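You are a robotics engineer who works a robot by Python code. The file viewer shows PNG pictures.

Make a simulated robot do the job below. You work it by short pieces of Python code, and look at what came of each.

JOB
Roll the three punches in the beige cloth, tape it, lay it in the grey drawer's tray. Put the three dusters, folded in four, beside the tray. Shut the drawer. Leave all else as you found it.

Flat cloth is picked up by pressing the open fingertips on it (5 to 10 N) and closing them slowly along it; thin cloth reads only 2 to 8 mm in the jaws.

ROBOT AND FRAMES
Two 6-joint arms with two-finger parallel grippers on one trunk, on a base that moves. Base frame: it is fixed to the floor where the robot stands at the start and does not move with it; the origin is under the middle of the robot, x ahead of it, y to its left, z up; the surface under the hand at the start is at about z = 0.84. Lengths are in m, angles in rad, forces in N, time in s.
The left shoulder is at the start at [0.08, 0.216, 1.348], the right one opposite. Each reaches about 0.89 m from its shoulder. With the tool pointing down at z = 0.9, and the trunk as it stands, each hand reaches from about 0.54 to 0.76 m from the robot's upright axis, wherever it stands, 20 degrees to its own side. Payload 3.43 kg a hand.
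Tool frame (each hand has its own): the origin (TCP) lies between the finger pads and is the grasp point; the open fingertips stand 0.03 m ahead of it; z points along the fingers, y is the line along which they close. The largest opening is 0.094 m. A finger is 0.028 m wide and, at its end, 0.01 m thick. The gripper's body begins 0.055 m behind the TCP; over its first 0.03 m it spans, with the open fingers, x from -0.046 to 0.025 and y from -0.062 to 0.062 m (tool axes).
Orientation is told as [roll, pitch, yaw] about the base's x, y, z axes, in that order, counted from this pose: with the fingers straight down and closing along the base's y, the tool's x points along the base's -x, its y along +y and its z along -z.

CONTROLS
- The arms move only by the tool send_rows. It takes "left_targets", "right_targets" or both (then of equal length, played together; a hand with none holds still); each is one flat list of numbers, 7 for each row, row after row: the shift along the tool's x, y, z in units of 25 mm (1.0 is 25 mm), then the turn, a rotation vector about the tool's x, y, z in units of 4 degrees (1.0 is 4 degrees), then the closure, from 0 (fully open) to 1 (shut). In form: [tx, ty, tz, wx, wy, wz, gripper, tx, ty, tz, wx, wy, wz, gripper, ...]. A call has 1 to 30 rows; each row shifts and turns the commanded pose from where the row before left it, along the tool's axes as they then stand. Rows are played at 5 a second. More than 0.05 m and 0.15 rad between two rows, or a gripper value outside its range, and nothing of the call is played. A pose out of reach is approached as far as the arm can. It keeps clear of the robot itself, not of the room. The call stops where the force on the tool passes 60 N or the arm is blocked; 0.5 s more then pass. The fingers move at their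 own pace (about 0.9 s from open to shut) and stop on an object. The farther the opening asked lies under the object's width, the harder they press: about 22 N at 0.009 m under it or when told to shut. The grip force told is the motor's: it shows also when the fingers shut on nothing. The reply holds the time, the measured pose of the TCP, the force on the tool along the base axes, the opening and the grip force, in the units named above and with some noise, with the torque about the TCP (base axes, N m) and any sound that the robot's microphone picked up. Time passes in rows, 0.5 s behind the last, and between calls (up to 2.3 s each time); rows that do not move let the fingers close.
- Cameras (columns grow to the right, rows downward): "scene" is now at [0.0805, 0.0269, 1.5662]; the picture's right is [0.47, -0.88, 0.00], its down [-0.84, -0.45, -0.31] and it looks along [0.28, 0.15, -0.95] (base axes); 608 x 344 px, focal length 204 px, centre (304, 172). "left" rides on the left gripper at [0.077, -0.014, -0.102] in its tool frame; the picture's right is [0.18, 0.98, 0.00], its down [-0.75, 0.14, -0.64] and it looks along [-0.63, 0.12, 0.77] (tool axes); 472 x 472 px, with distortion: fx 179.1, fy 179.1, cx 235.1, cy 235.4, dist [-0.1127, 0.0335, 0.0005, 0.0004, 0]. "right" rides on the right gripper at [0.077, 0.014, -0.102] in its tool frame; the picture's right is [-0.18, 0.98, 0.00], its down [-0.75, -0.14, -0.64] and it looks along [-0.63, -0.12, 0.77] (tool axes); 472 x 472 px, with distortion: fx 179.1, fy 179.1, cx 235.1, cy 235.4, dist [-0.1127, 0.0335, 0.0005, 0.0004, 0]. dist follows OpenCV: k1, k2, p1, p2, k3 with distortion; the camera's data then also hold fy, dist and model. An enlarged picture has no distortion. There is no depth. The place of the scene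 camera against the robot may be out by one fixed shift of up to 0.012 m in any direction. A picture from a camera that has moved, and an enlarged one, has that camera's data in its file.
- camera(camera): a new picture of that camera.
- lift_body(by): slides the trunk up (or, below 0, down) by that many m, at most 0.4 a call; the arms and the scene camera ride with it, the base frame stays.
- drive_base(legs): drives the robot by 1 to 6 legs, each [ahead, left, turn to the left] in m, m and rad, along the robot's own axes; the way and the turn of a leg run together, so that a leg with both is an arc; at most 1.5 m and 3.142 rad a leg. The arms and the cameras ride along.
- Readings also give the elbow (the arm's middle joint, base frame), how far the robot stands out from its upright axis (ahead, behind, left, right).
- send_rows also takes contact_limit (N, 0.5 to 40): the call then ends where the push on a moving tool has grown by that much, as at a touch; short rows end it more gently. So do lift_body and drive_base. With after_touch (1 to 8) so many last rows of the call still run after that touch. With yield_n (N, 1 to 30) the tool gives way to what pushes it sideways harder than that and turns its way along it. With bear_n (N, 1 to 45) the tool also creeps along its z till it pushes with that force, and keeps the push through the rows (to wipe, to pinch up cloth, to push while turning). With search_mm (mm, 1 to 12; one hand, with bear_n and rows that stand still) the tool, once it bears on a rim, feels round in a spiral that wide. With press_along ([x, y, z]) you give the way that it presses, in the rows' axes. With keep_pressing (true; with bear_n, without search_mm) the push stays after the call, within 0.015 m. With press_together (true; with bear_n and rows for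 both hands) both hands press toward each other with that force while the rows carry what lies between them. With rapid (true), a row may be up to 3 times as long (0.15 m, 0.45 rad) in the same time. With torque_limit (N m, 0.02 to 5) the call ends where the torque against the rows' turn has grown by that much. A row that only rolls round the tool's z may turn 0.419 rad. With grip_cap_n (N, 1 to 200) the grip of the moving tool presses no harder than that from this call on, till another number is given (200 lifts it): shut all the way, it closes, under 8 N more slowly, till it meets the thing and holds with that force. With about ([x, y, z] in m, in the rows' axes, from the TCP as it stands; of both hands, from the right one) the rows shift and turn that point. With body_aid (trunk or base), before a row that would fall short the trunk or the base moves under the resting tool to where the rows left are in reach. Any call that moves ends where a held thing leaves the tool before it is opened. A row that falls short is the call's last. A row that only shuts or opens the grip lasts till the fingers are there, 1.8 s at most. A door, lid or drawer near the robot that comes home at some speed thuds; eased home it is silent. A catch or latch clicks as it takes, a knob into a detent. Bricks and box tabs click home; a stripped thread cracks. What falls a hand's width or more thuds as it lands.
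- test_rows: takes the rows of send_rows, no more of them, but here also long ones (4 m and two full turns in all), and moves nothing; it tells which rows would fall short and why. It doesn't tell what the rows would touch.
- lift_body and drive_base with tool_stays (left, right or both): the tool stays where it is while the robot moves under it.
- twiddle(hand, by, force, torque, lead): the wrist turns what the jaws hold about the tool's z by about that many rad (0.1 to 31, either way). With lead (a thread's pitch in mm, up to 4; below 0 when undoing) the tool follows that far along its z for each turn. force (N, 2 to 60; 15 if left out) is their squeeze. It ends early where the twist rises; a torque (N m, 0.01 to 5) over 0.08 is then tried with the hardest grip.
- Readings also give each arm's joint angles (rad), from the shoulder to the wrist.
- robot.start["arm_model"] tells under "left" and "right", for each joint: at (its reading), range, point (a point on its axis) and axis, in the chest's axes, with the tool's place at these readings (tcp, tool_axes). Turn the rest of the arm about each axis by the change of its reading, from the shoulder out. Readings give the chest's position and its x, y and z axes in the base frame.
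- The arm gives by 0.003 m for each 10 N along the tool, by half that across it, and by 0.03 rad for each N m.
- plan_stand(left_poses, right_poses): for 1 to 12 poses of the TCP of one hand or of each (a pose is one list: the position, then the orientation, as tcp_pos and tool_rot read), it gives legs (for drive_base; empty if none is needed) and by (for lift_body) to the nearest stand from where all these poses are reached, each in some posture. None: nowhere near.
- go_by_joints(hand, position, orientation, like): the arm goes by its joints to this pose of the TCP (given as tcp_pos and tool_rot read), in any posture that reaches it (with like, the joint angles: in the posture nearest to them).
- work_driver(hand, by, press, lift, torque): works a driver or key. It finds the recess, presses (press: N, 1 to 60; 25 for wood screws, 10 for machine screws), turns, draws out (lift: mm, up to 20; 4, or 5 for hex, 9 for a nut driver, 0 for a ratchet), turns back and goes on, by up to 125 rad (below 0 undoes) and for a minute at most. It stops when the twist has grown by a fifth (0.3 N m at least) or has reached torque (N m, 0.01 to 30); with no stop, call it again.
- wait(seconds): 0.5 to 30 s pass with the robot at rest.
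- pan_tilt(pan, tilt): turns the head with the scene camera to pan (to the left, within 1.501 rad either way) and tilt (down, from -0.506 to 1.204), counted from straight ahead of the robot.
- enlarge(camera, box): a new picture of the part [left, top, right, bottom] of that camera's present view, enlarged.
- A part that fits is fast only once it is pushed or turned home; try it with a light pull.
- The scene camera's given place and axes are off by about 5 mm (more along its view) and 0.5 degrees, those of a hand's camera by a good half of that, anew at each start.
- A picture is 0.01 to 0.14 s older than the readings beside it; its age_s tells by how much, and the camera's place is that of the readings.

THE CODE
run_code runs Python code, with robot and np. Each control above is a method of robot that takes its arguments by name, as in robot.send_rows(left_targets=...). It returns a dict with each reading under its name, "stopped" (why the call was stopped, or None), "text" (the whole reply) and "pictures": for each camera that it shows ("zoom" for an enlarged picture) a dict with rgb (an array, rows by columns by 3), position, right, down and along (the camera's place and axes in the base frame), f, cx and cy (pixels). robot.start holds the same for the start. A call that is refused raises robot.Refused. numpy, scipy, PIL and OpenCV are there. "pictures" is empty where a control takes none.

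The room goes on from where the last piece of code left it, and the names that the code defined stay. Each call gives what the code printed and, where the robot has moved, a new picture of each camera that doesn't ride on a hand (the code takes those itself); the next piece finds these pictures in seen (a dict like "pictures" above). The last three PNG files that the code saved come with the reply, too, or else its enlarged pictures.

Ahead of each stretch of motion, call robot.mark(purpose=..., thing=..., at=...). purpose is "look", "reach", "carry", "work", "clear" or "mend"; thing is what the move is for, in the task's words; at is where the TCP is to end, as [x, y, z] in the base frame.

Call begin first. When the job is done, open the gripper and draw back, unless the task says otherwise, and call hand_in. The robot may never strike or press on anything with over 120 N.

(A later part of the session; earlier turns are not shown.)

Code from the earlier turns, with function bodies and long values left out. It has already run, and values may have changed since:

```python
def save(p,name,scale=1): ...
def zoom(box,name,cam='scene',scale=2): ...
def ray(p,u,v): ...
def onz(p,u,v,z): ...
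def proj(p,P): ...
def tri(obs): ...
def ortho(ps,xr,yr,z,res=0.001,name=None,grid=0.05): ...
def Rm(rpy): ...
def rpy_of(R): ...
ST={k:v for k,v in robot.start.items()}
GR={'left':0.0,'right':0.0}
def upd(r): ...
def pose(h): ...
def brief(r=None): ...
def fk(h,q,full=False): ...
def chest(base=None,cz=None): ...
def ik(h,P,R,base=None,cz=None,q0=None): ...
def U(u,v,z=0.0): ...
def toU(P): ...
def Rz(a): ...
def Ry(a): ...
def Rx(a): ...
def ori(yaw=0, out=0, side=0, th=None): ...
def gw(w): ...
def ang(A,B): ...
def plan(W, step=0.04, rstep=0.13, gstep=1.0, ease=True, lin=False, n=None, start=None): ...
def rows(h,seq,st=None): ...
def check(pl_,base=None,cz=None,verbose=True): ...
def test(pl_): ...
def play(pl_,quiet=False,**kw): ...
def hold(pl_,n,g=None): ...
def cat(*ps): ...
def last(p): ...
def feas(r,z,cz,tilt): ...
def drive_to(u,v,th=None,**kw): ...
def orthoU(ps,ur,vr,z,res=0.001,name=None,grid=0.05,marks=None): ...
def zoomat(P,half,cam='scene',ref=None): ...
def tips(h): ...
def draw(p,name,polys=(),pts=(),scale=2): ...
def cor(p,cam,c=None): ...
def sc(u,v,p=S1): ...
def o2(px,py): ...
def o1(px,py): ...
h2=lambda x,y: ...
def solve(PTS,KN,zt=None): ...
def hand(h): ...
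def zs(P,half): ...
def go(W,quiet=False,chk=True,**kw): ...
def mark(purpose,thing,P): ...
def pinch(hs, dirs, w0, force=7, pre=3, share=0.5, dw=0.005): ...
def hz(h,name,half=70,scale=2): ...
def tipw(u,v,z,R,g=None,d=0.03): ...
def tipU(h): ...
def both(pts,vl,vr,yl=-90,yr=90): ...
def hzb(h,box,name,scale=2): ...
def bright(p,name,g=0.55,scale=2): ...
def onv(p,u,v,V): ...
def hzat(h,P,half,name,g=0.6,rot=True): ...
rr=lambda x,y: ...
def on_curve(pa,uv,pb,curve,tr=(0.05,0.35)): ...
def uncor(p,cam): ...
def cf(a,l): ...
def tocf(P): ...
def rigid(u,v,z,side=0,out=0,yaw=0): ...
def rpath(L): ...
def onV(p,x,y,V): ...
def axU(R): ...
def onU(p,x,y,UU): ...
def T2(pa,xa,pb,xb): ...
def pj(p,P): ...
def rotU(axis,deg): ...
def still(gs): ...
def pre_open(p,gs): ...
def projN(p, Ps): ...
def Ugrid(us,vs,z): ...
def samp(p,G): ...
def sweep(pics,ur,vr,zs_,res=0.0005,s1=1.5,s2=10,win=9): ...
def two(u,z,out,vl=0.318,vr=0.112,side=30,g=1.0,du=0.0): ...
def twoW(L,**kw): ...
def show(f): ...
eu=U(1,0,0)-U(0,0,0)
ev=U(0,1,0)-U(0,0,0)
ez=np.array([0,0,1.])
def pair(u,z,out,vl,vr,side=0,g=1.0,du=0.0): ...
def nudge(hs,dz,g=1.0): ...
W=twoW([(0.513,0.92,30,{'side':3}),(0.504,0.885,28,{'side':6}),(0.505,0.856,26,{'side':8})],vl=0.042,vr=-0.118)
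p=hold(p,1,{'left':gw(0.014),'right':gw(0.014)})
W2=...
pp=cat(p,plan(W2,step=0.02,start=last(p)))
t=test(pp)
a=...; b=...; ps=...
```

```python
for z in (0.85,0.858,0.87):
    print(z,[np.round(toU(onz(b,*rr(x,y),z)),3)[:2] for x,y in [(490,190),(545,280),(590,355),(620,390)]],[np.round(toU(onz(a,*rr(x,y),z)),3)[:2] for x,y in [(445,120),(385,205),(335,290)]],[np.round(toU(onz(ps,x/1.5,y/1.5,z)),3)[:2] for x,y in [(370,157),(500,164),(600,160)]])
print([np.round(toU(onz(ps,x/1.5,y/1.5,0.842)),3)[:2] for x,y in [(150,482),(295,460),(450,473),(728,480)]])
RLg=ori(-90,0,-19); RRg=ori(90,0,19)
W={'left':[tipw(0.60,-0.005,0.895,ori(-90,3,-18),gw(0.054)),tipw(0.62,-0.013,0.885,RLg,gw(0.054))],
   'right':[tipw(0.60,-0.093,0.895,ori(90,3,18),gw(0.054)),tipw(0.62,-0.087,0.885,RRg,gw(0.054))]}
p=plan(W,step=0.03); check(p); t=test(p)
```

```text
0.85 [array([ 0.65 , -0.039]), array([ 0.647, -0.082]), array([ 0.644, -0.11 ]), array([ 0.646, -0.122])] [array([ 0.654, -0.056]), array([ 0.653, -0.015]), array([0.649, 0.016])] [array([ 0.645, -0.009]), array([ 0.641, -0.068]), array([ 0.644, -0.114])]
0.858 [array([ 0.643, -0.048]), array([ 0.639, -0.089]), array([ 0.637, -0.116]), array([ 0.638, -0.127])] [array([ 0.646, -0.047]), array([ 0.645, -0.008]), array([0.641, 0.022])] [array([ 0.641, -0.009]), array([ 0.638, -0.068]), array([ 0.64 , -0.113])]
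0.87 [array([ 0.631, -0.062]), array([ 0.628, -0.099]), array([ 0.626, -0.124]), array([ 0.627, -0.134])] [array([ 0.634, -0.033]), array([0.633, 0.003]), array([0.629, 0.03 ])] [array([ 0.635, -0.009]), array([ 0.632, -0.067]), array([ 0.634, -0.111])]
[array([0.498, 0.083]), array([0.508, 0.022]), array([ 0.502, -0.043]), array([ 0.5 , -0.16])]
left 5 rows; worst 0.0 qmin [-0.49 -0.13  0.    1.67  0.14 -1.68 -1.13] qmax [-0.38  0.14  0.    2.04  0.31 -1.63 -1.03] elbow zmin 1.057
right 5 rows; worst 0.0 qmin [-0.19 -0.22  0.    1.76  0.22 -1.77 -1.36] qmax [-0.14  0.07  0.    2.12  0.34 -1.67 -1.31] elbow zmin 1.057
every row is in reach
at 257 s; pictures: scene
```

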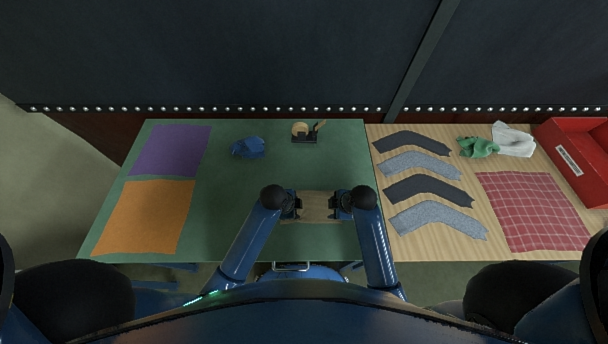

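```python
W={'left':[tipw(0.60,-0.005,0.895,ori(-90,3,-18),gw(0.054)),tipw(0.6225,-0.014,0.885,RLg,gw(0.054)),tipw(0.6225,-0.014,0.868,RLg,gw(0.054))],
   'right':[tipw(0.60,-0.093,0.895,ori(90,3,18),gw(0.054)),tipw(0.62,-0.086,0.885,RRg,gw(0.054)),tipw(0.62,-0.086,0.868,RRg,gw(0.054))]}
p=plan(W,step=0.03)
W2={'left':[tipw(0.6225,-0.014,0.8478,RLg,gw(0.054))],'right':[tipw(0.62,-0.086,0.8478,RRg,gw(0.054))]}
pp=cat(p,plan(W2,step=0.01,start=last(p))); t=test(pp)
if 'every row' in t['text']:
    mark('reach','beige cloth roll',W2['left'][-1][0])
    play(pp)
    if max(ST['left_force'][2],ST['right_force'][2])<6:
        play(hold(still({'left':1.0,'right':1.0}),2))
    a=hzat('left',U(0.615,0.03,0.855),90,'l.png')
    b=hzat('right',U(0.615,-0.125,0.855),90,'r.png')
    ps=zs(U(0.61,-0.05,0.85),40); save(ps,'s.png',1.5)
```

```text
every row is in reach
t=259.3 stop=None base=[0.1629, 0.022, 0.135] chestz=1.4208
 left: p=[0.6173, 0.0793, 0.8759] rot=[-0.002, -0.33, -1.433] F=[0.3, 2.8, 1.0] w=0.0536 g=0.1 q=[-0.387, 0.141, 0.0, 1.553, 0.305, -1.567, -1.162]
 right: p=[0.6274, -0.011, 0.8769] rot=[-0.002, -0.33, 1.703] F=[-1.5, -1.3, 3.0] w=0.0536 g=0.0 q=[-0.143, 0.061, 0.0, 1.656, 0.328, -1.662, -1.388]
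  | left joints allow a turn about the tool's z of: [1.745, -4.014]
  | right joints allow a turn about the tool's z of: [4.363, -1.571]
t=260.9 stop=None base=[0.1629, 0.022, 0.135] chestz=1.4207
 left: p=[0.6165, 0.0794, 0.8773] rot=[-0.005, -0.332, -1.436] F=[-2.1, 1.7, 2.6] w=0.032 g=21.9 q=[-0.386, 0.141, 0.0, 1.557, 0.309, -1.576, -1.166]
 right: p=[0.6275, -0.0112, 0.8768] rot=[0.0, -0.33, 1.703] F=[-0.9, -2.0, 0.2] w=0.0332 g=20.2 q=[-0.141, 0.061, 0.0, 1.655, 0.328, -1.662, -1.388]
  | left joints allow a turn about the tool's z of: [1.745, -4.014]
  | right joints allow a turn about the tool's z of: [4.363, -1.571]
at 261 s; pictures: scene, l.png, r.png, s.png
```

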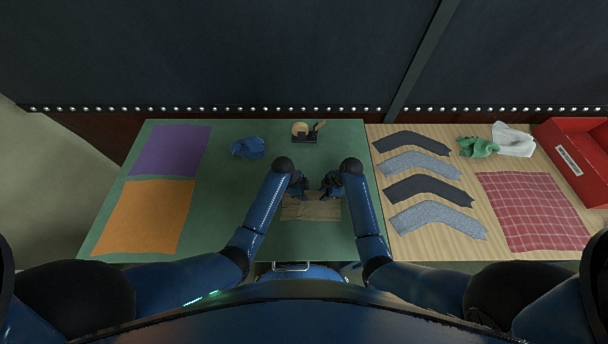

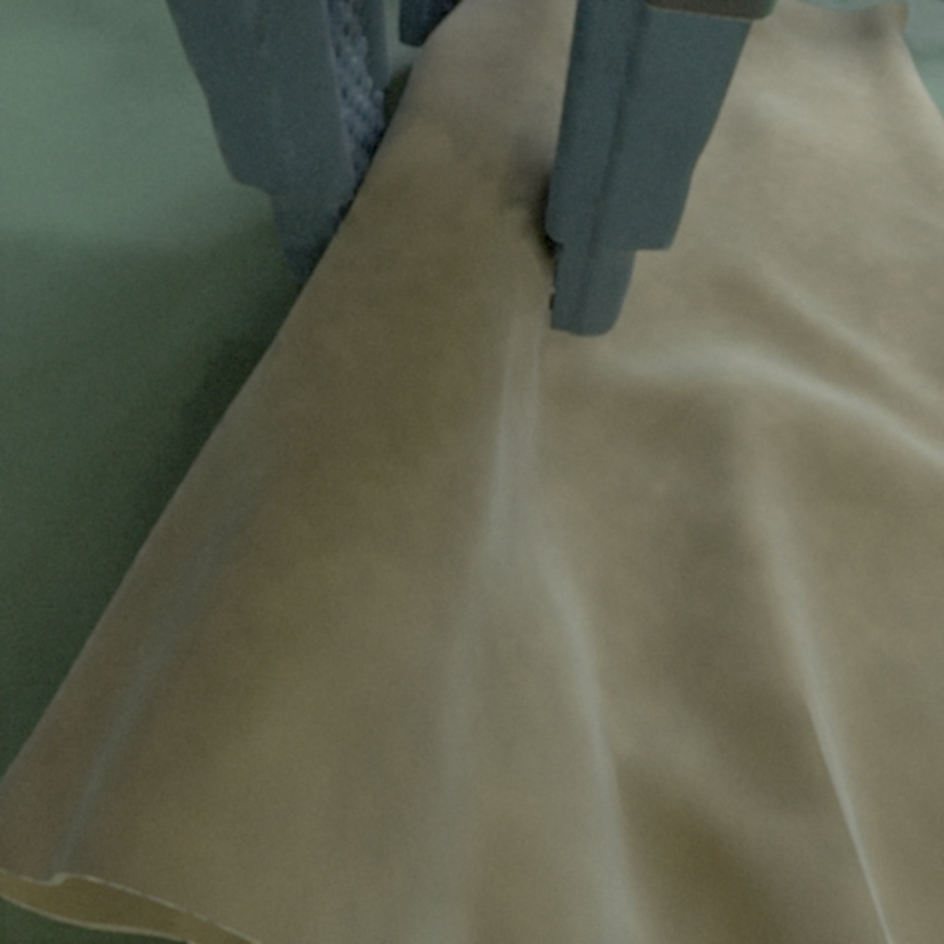

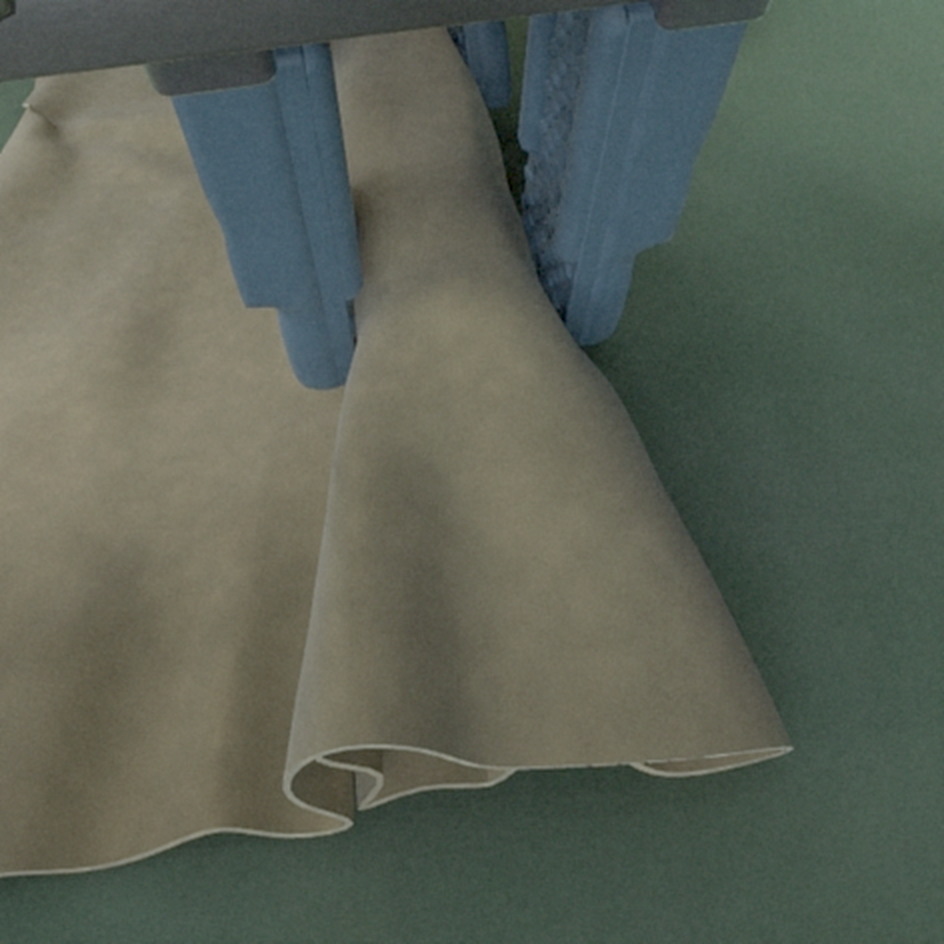

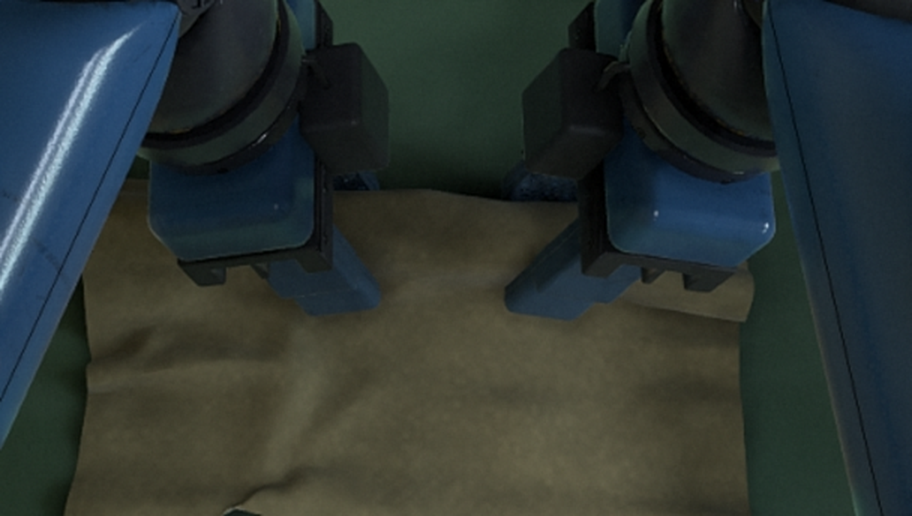

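```python
ps=zs(U(0.62,-0.05,0.85),60); save(ps,'a.png',1.5)
pl_=hand('left'); pr_=hand('right')
q=dict(pl_); q['rgb']=np.rot90(np.asarray(pl_['rgb']),2); bright(q,'b.png',0.7)
q=dict(pr_); q['rgb']=np.rot90(np.asarray(pr_['rgb']),2); bright(q,'c.png',0.7)
print(tipU('left'),tipU('right'))
```

```text
[ 0.621 -0.014  0.849] [ 0.62  -0.086  0.848]
at 261 s; pictures: a.png, b.png, c.png
```

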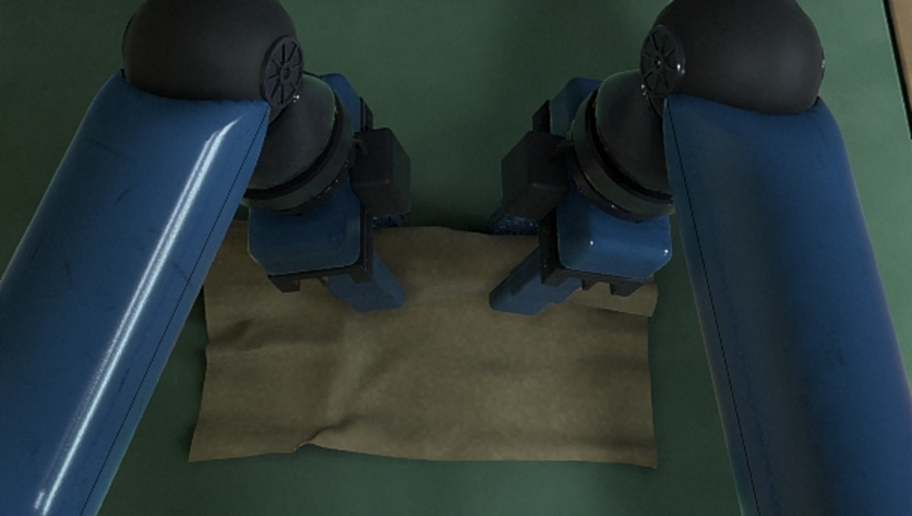

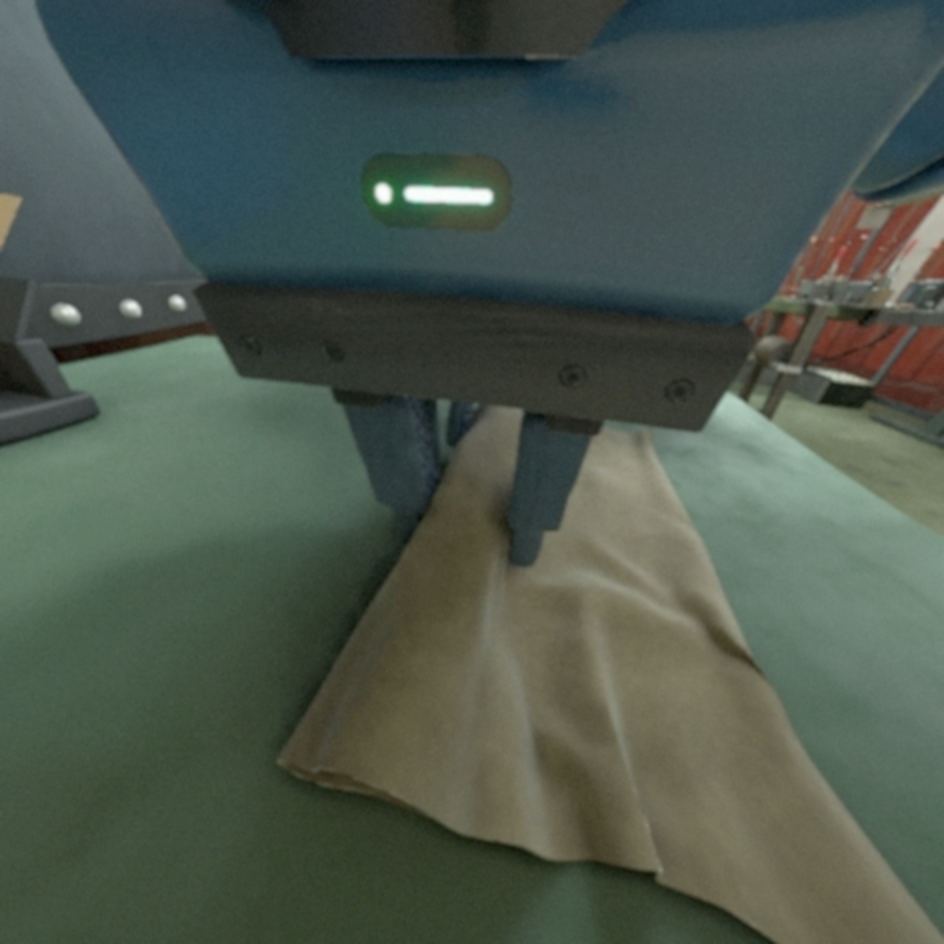

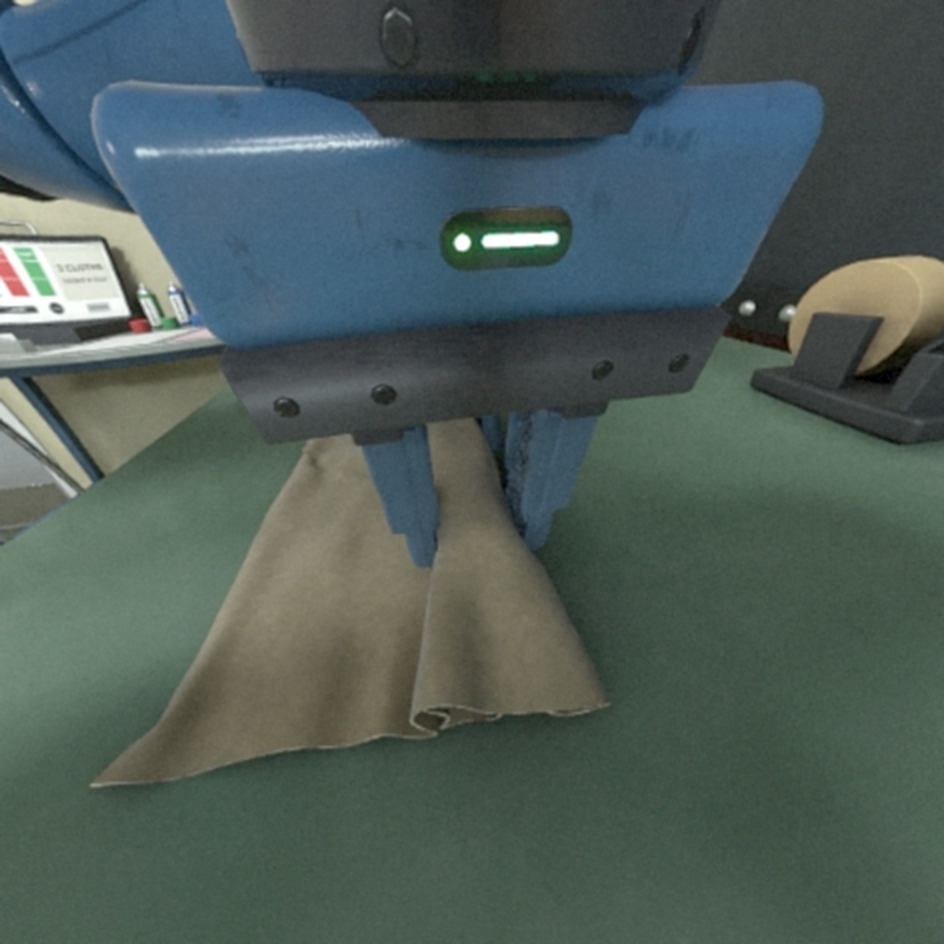

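```python
PL0,RL0=pose('left'); PR0,RR0=pose('right')
gl,gr=GR['left'],GR['right']; print(gl,gr)
def both(L):
    # L: (du,dv,dz) shifts from the grasp pose
    return {'left':[(PL0+eu*a+ev*b+ez*c,RL0,1.0) for a,b,c in L],'right':[(PR0+eu*a+ev*b+ez*c,RR0,1.0) for a,b,c in L]}
p=plan(both([(0.003,0,0.02),(0.05,0,0.08),(0.125,0,0.108)]),step=0.022)
check(p); t=test(p)
if 'every row' in t['text']:
    mark('work','beige cloth roll: pass the remainder under it',p['left'][-1][0]); play(p)
    print(tipU('left'),tipU('right'))
    ps=zs(U(0.72,-0.05,0.9),70); save(ps,'a.png',1.5)
    pl_=hand('left'); pr_=hand('right')
    q=dict(pl_); q['rgb']=np.rot90(np.asarray(pl_['rgb']),2); bright(q,'b.png',0.7)
    q=dict(pr_); q['rgb']=np.rot90(np.asarray(pr_['rgb']),2); bright(q,'c.png',0.7)
```

```text
1.0 1.0
left 10 rows; worst 0.0 qmin [-0.38  0.15  0.    1.34  0.31 -1.79 -1.2 ] qmax [-0.29  0.52  0.    1.63  0.32 -1.61 -1.14] elbow zmin 1.068
right 10 rows; worst 0.0 qmin [-0.14  0.07  0.    1.45  0.33 -1.87 -1.38] qmax [-0.11  0.45  0.    1.73  0.34 -1.69 -1.33] elbow zmin 1.062
every row is in reach
t=263.5 stop=None base=[0.1629, 0.022, 0.135] chestz=1.4207
 left: p=[0.7404, 0.0965, 0.985] rot=[-0.002, -0.33, -1.435] F=[-1.2, 2.4, -4.5] w=0.032 g=22.2 q=[-0.297, 0.511, 0.0, 1.354, 0.321, -1.758, -1.196]
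 right: p=[0.7517, 0.0058, 0.9847] rot=[0.0, -0.328, 1.703] F=[-1.3, -2.5, -4.2] w=0.0332 g=20.7 q=[-0.108, 0.449, 0.0, 1.456, 0.34, -1.85, -1.358]
  | left joints allow a turn about the tool's z of: [1.745, -4.189]
  | right joints allow a turn about the tool's z of: [4.363, -1.571]
[ 0.747 -0.014  0.957] [ 0.746 -0.086  0.956]
at 264 s; pictures: scene, a.png, b.png, c.png
```

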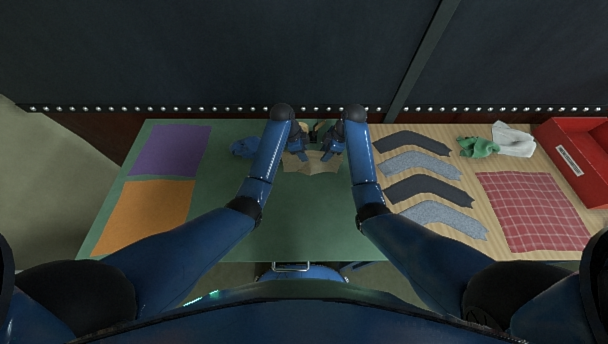

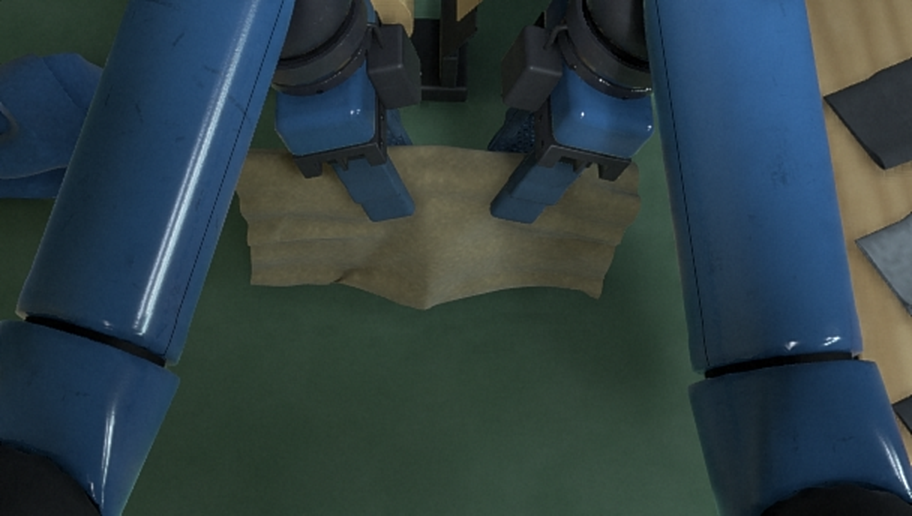

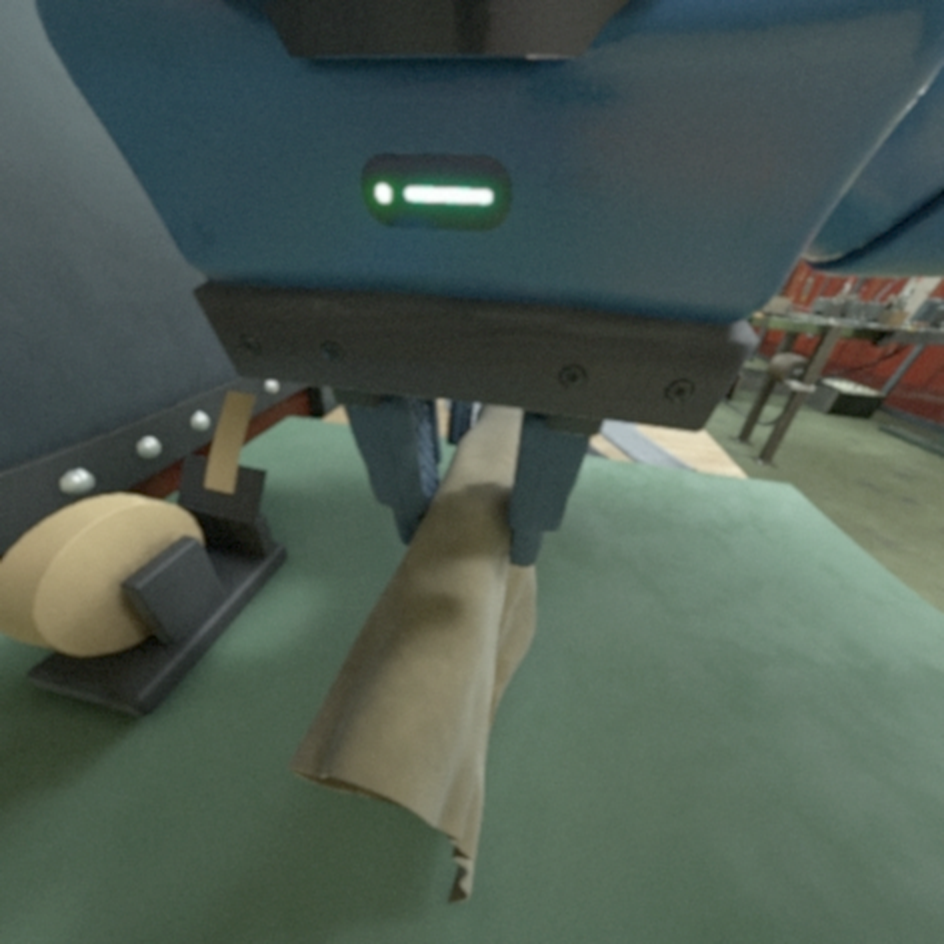

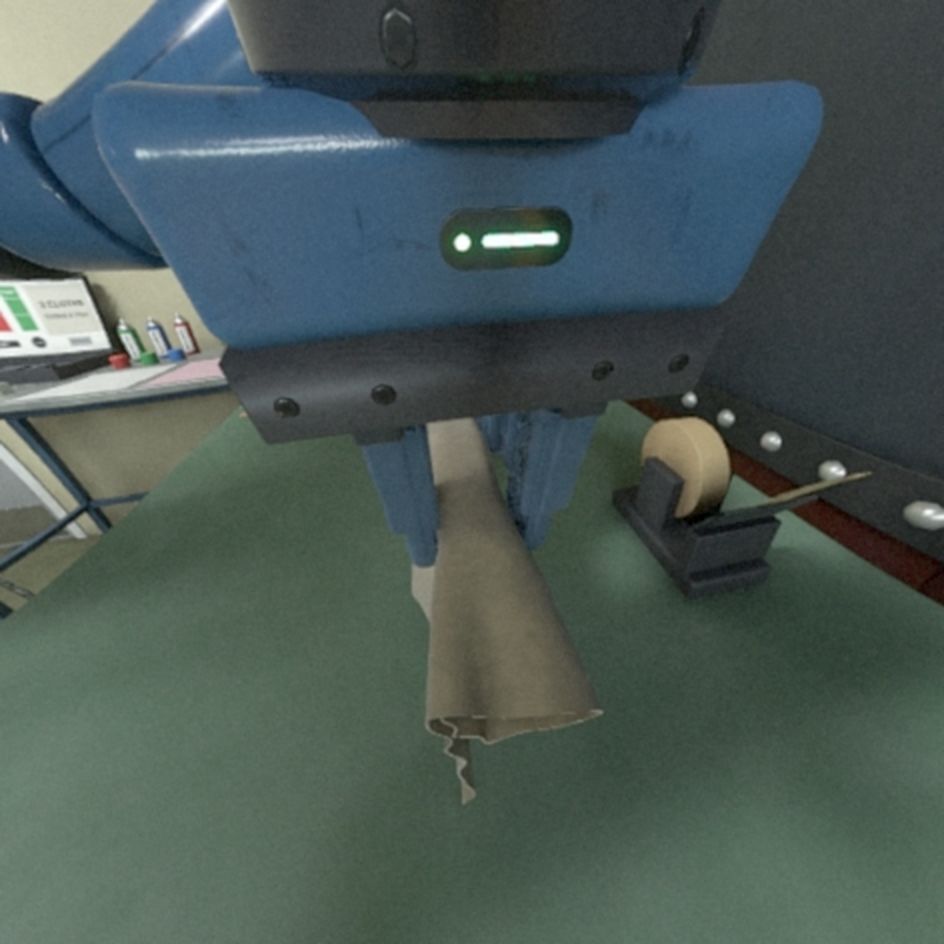

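```python
brief()
TL1=hzat('left',U(0.937,-0.085,0.93),40,'a.png',0.7)
TR1=hzat('right',U(0.937,-0.085,0.93),55,'b.png',0.7)
```

```text
t=263.5 stop=None base=[0.1629, 0.022, 0.135] chestz=1.4207
 left: p=[0.7404, 0.0965, 0.985] rot=[-0.002, -0.33, -1.435] F=[-1.2, 2.4, -4.5] w=0.032 g=22.2 q=[-0.297, 0.511, 0.0, 1.354, 0.321, -1.758, -1.196]
 right: p=[0.7517, 0.0058, 0.9847] rot=[0.0, -0.328, 1.703] F=[-1.3, -2.5, -4.2] w=0.0332 g=20.7 q=[-0.108, 0.449, 0.0, 1.456, 0.34, -1.85, -1.358]
at 264 s; pictures: a.png, b.png
```

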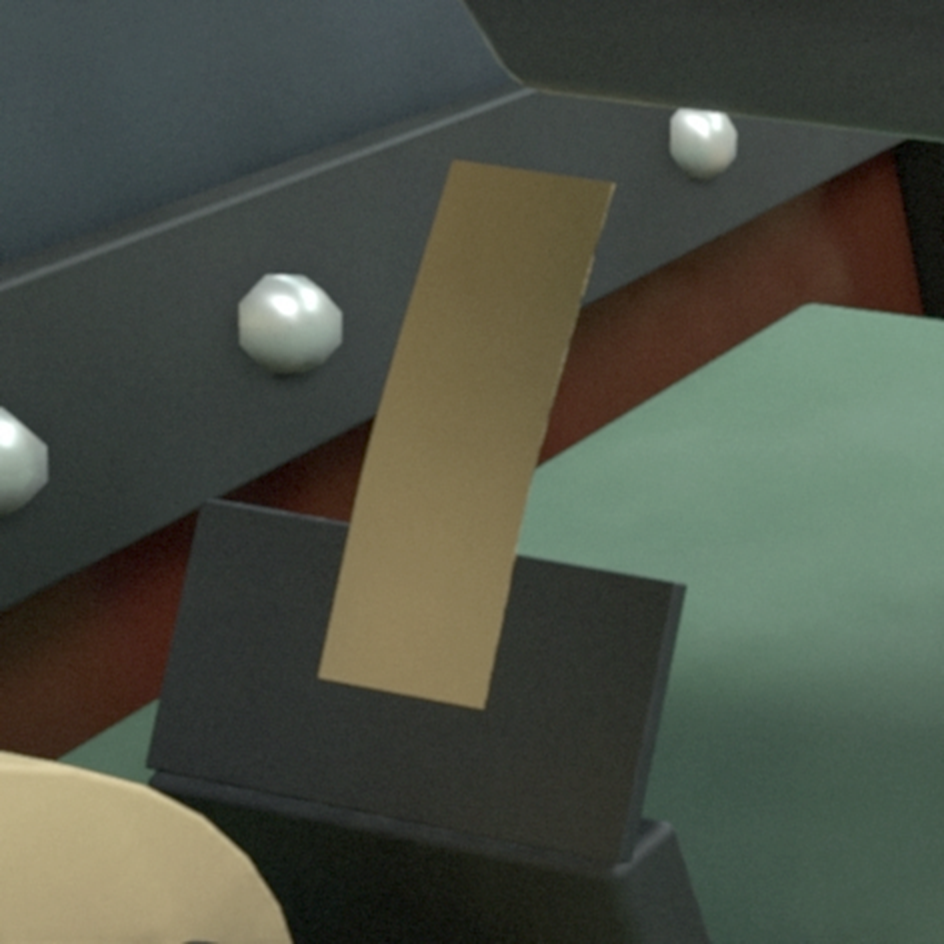

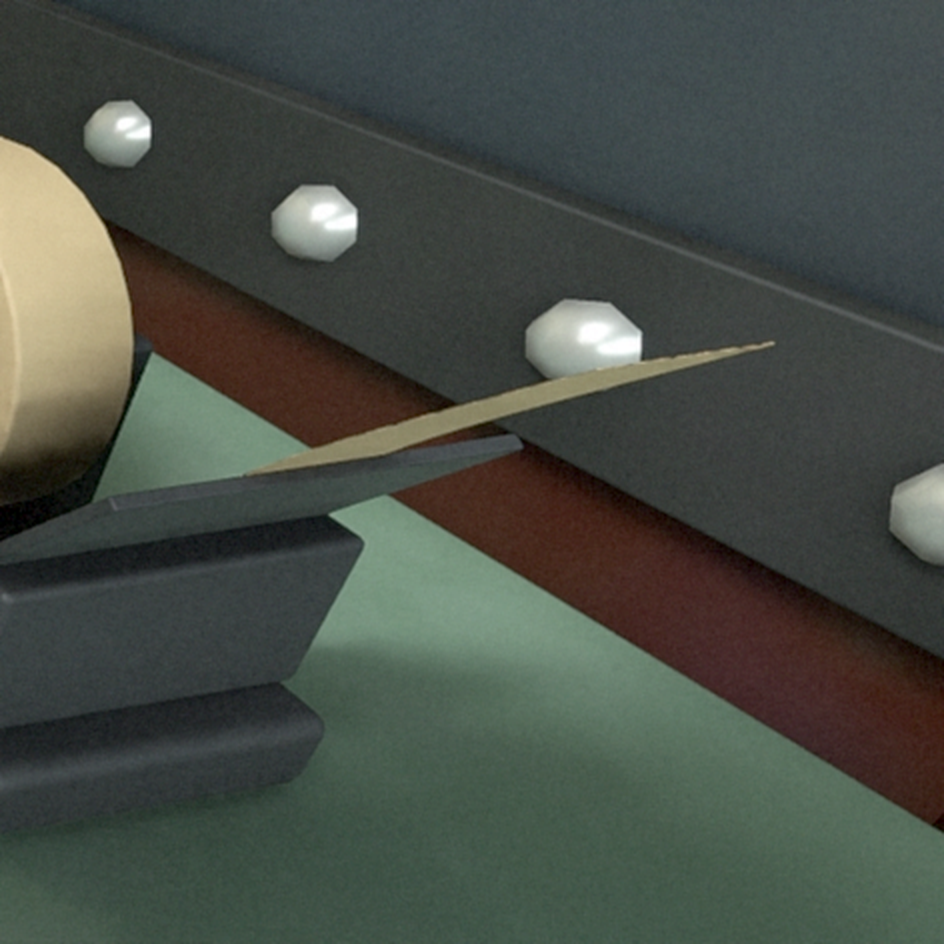

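```python
X,e=tri([(TL1,*rr(452,160)),(TR1,*rr(775,344))]); print('far free',toU(X).round(4),e)
X,e=tri([(TL1,*rr(615,184)),(TR1,*rr(595,369))]); print('near free',toU(X).round(4),e)
X,e=tri([(TL1,*rr(685,586)),(TR1,*rr(112,497))]); print('plate near top',toU(X).round(4),e)
X,e=tri([(TL1,*rr(203,502)),(TR1,*rr(520,438))]); print('plate far top',toU(X).round(4),e)
p=plan(both([(0.122,0,0.092),(0.098,0,0.062),(0.06,0,0.028),(0.02,0,0.008),(0.002,0,0.0035)]),step=0.02)
check(p); t=test(p)
if 'every row' in t['text']:
    mark('work','beige cloth roll: pass the remainder under it',p['left'][-1][0]); play(p)
    print(tipU('left'),tipU('right'))
    ps=zs(U(0.66,-0.05,0.85),60); save(ps,'a.png',1.5)
    pl_=hand('left'); pr_=hand('right')
    q=dict(pl_); q['rgb']=np.rot90(np.asarray(pl_['rgb']),2); bright(q,'b.png',0.7)
    q=dict(pr_); q['rgb']=np.rot90(np.asarray(pr_['rgb']),2); bright(q,'c.png',0.7)
```

```text
far free [ 0.942 -0.105  0.963] [0.0014901427162583997, 0.001490142716258733]
near free [ 0.918 -0.104  0.963] [0.0012405832038504525, 0.0012405832038506557]
plate near top [ 0.896 -0.073  0.924] [0.0004931314991832688, 0.0004931314991829832]
plate far top [ 0.966 -0.075  0.924] [0.0014052904321736582, 0.001405290432173662]
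left 10 rows; worst 0.0 qmin [-0.38  0.15  0.    1.32  0.31 -1.73 -1.21] qmax [-0.3   0.51  0.    1.56  0.32 -1.58 -1.17] elbow zmin 1.068
right 10 rows; worst 0.0 qmin [-0.14  0.07  0.    1.43  0.33 -1.82 -1.39] qmax [-0.11  0.44  0.    1.66  0.34 -1.67 -1.37] elbow zmin 1.062
every row is in reach
t=266.5 stop=None base=[0.1629, 0.022, 0.135] chestz=1.4207
 left: p=[0.6187, 0.0796, 0.8805] rot=[-0.004, -0.328, -1.435] F=[-0.7, 1.6, -4.0] w=0.032 g=21.9 q=[-0.386, 0.145, 0.0, 1.566, 0.304, -1.583, -1.161]
 right: p=[0.6299, -0.011, 0.8801] rot=[0.0, -0.328, 1.703] F=[2.0, -1.1, -5.1] w=0.0328 g=20.5 q=[-0.143, 0.066, 0.0, 1.66, 0.326, -1.672, -1.384]
  | left joints allow a turn about the tool's z of: [1.745, -4.014]
  | right joints allow a turn about the tool's z of: [4.363, -1.571]
[ 0.624 -0.014  0.852] [ 0.623 -0.086  0.852]
at 267 s; pictures: scene, a.png, b.png, c.png
```

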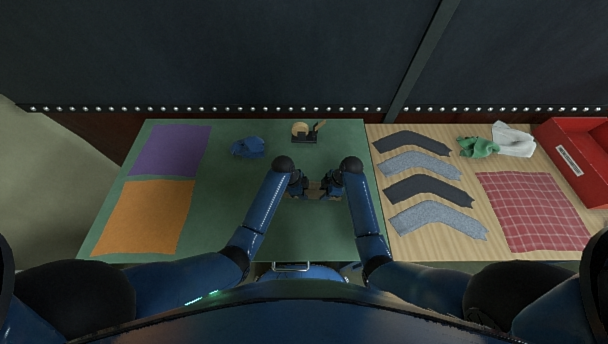

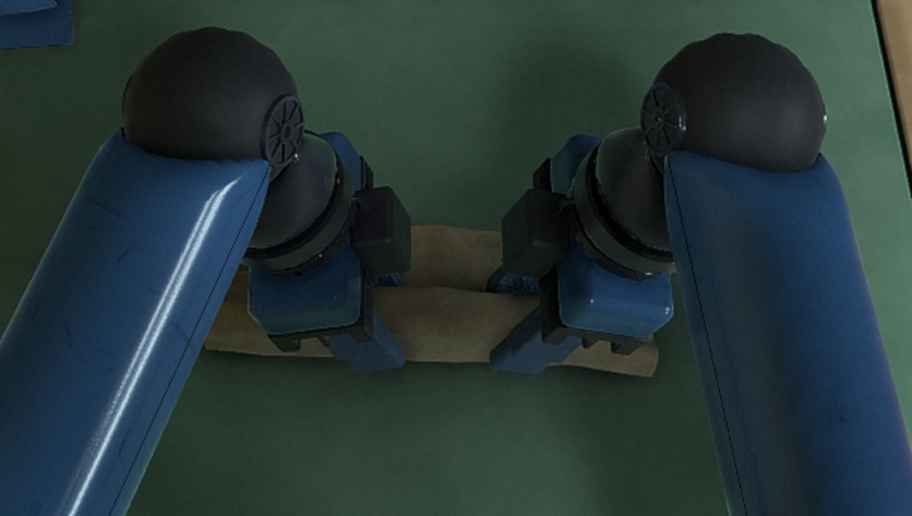

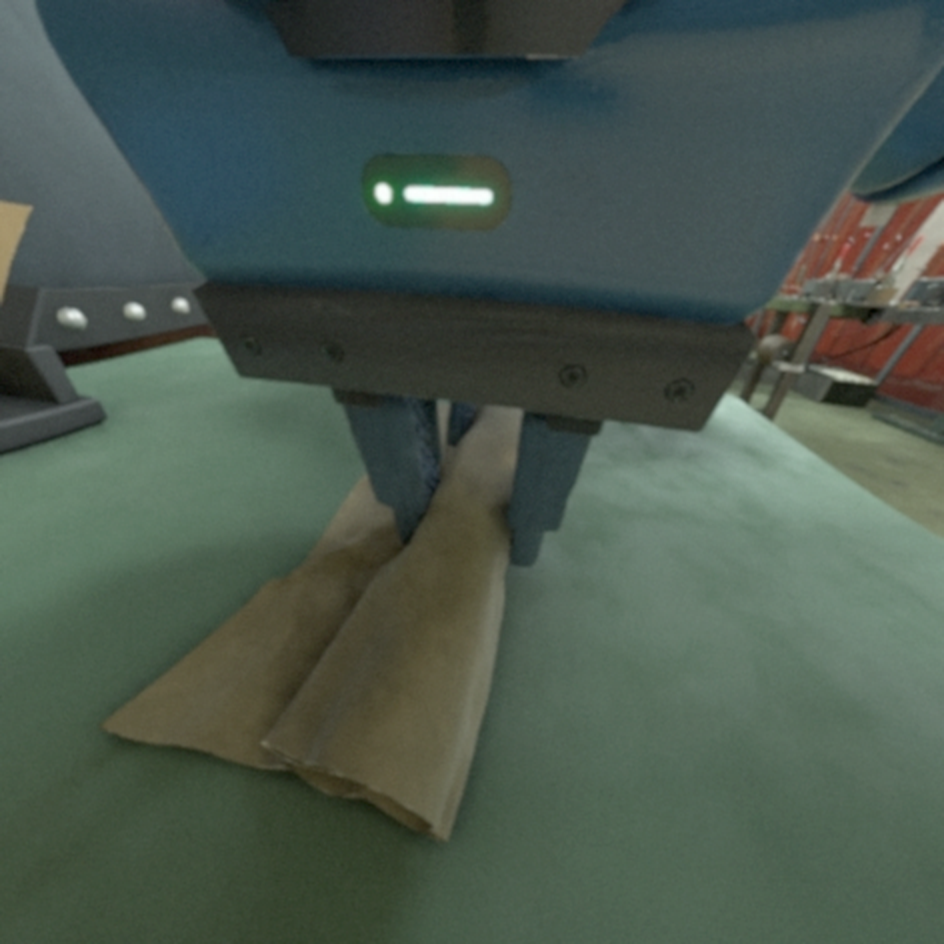

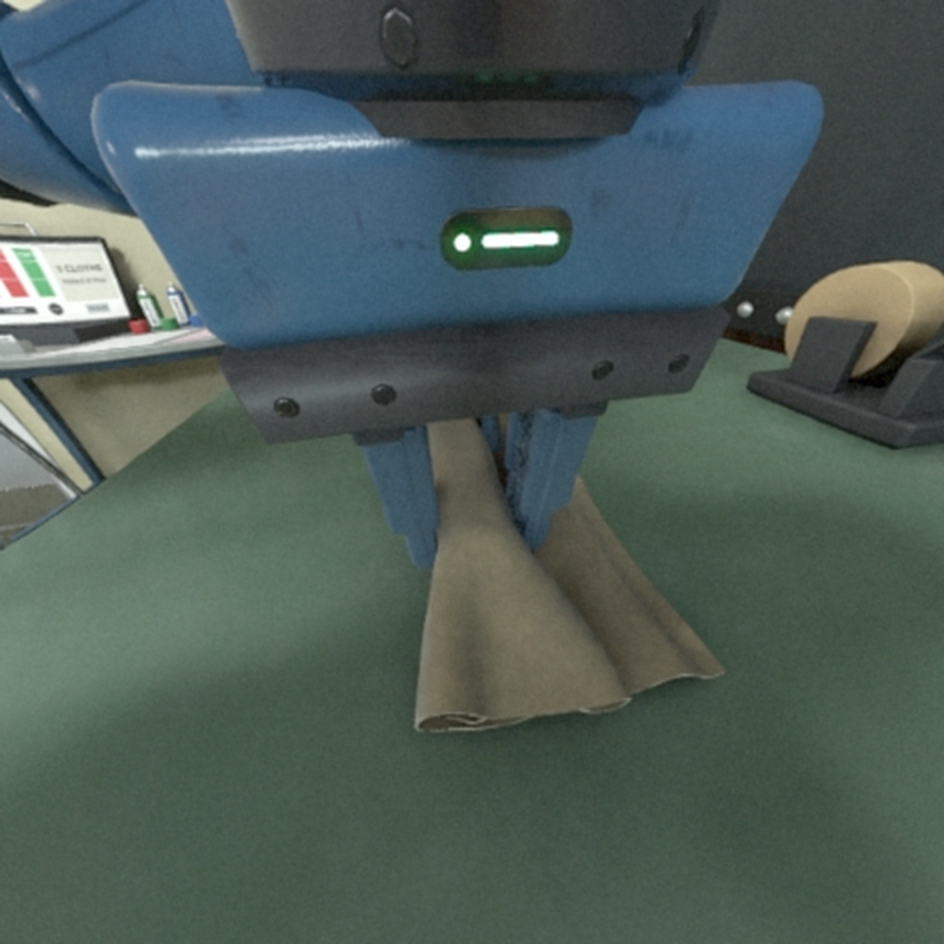

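```python
for nm,p_,pts in [('L',pl_,[(105,727),(262,745),(445,838),(280,580),(362,478)]),('R',pr_,[(724,674),(630,700),(417,724),(580,478)])]:
    for x,y in pts: print(nm,(x,y),toU(onz(p_,*rr(x,y),0.8425)).round(3))
for x,y in [(412,224),(450,226),(500,232),(450,287),(450,362),(655,376),(205,350)]:
    print('S',(x,y),toU(onz(ps,x/1.5,y/1.5,0.8425)).round(3))
orthoU([pl_],(0.56,0.74),(-0.05,0.13),0.8425,0.0003,'a.png',0.02)
orthoU([pr_],(0.56,0.74),(-0.21,-0.03),0.8425,0.0003,'b.png',0.02)
```

```text
L (105, 727) [0.703 0.079 0.842]
L (262, 745) [0.662 0.074 0.842]
L (445, 838) [0.612 0.081 0.842]
L (280, 580) [0.689 0.024 0.842]
L (362, 478) [ 0.689 -0.049  0.842]
R (724, 674) [ 0.686 -0.164  0.842]
R (630, 700) [ 0.655 -0.164  0.842]
R (417, 724) [ 0.594 -0.157  0.842]
R (580, 478) [ 0.69  -0.05   0.842]
S (412, 224) [ 0.691 -0.033  0.842]
S (450, 226) [ 0.69  -0.055  0.842]
S (500, 232) [ 0.686 -0.084  0.842]
S (450, 287) [ 0.651 -0.054  0.842]
S (450, 362) [ 0.605 -0.053  0.842]
S (655, 376) [ 0.598 -0.166  0.842]
S (205, 350) [0.612 0.083 0.842]
at 267 s; pictures: a.png, b.png
```

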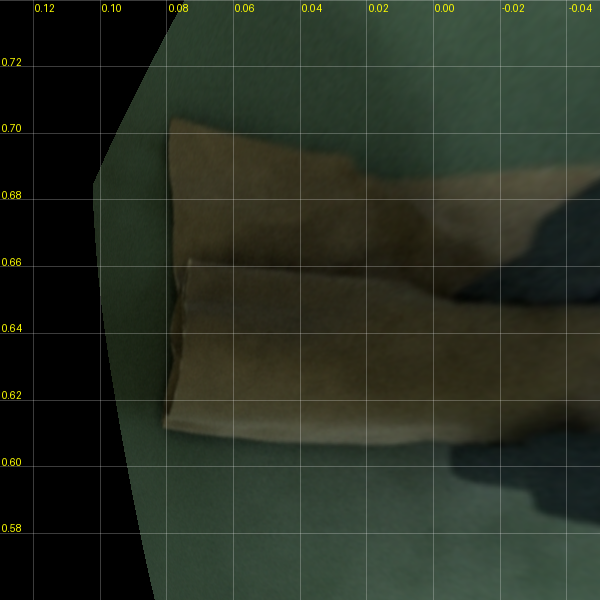

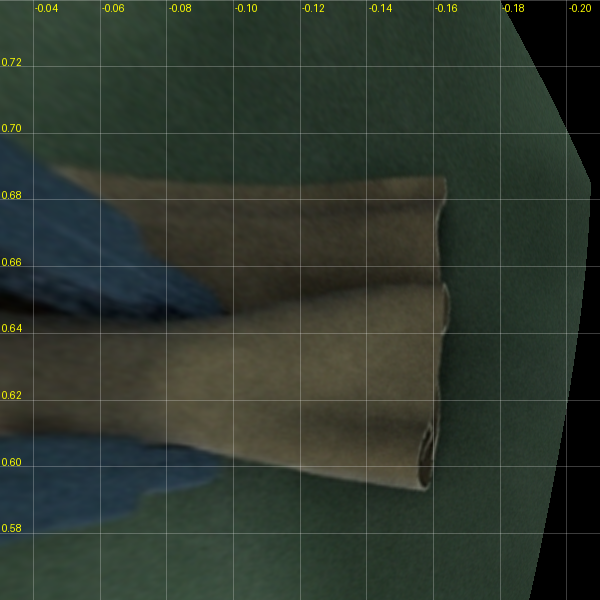

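```python
RL=ori(-90,0,0); RR=ori(90,0,0)
p0=plan(both([(0.001,0,-0.0005)]),n=1)
p0=hold(p0,1)
mark('carry','beige cloth roll',p0['left'][-1][0]); play(p0)
g1=gw(0.045); g2=gw(0.025)
W={'left':[tipw(0.6235,-0.008,0.868,RL0,g1),tipw(0.635,0.004,0.892,ori(-90,0,-12),g1),tipw(0.678,0.02,0.884,ori(-90,0,-3),g2),tipw(0.6875,0.022,0.856,RL,g2)],
   'right':[tipw(0.622,-0.092,0.868,RR0,g1),tipw(0.633,-0.100,0.892,ori(90,0,12),g1),tipw(0.674,-0.110,0.884,ori(90,0,3),g2),tipw(0.6835,-0.112,0.856,RR,g2)]}
p=pre_open(plan(W,step=0.025,start={h:(*pose(h),g1) for h in W}),{'left':g1,'right':g1})
p={h:[(P,R,g) for (P,R,_),g in zip(p[h],[g1]+[x[2] for x in plan(W,step=0.025,start={h:(*pose(h),g1) for h in W})[h]])] for h in p}
check(p); t=test(p)
if 'every row' in t['text']:
    mark('reach','beige cloth: free edge',p['left'][-1][0]); play(p)
    print(tipU('left'),tipU('right'))
    ps=zs(U(0.66,-0.05,0.85),60); save(ps,'a.png',1.5)
    pl_=hand('left'); pr_=hand('right')
    q=dict(pl_); q['rgb']=np.rot90(np.asarray(pl_['rgb']),2); bright(q,'b.png',0.7)
    q=dict(pr_); q['rgb']=np.rot90(np.asarray(pr_['rgb']),2); bright(q,'c.png',0.7)
```

```text
t=267.1 stop=None base=[0.1629, 0.022, 0.135] chestz=1.421
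 left: p=[0.6175, 0.08, 0.8783] rot=[-0.005, -0.335, -1.438] F=[1.1, 1.6, -0.1] w=0.032 g=21.7 q=[-0.38, 0.143, 0.0, 1.557, 0.312, -1.576, -1.171]
 right: p=[0.6285, -0.011, 0.878] rot=[-0.003, -0.335, 1.707] F=[0.2, -5.2, 2.5] w=0.0328 g=20.3 q=[-0.14, 0.063, 0.0, 1.656, 0.333, -1.66, -1.393]
  | left joints allow a turn about the tool's z of: [1.745, -4.189]
  | right joints allow a turn about the tool's z of: [4.363, -1.571]
left 7 rows; worst 0.0 qmin [-0.41  0.14  0.    1.31  0.   -1.77 -1.17] qmax [-0.37  0.37  0.    1.65  0.31 -1.58 -1.14] elbow zmin 1.068
right 7 rows; worst 0.0 qmin [-0.23  0.07  0.    1.45  0.   -1.82 -1.39] qmax [-0.13  0.27  0.    1.75  0.33 -1.66 -1.34] elbow zmin 1.062
every row is in reach
t=270.2 stop=None base=[0.1629, 0.022, 0.135] chestz=1.4208
 left: p=[0.6784, 0.1138, 0.8842] rot=[0.002, -0.002, -1.436] F=[1.1, 0.7, -0.6] w=0.0248 g=0.1 q=[-0.414, 0.361, 0.0, 1.307, 0.0, -1.667, -1.159]
 right: p=[0.6915, -0.0184, 0.8839] rot=[0.0, -0.002, 1.709] F=[0.3, -2.7, 2.0] w=0.0248 g=0.1 q=[-0.234, 0.264, 0.0, 1.449, 0.002, -1.712, -1.34]
  | left joints allow a turn about the tool's z of: [1.745, -4.014]
  | right joints allow a turn about the tool's z of: [4.189, -1.571]
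[0.688 0.021 0.854] [ 0.683 -0.111  0.854]
at 270 s; pictures: scene, a.png, b.png, c.png
```

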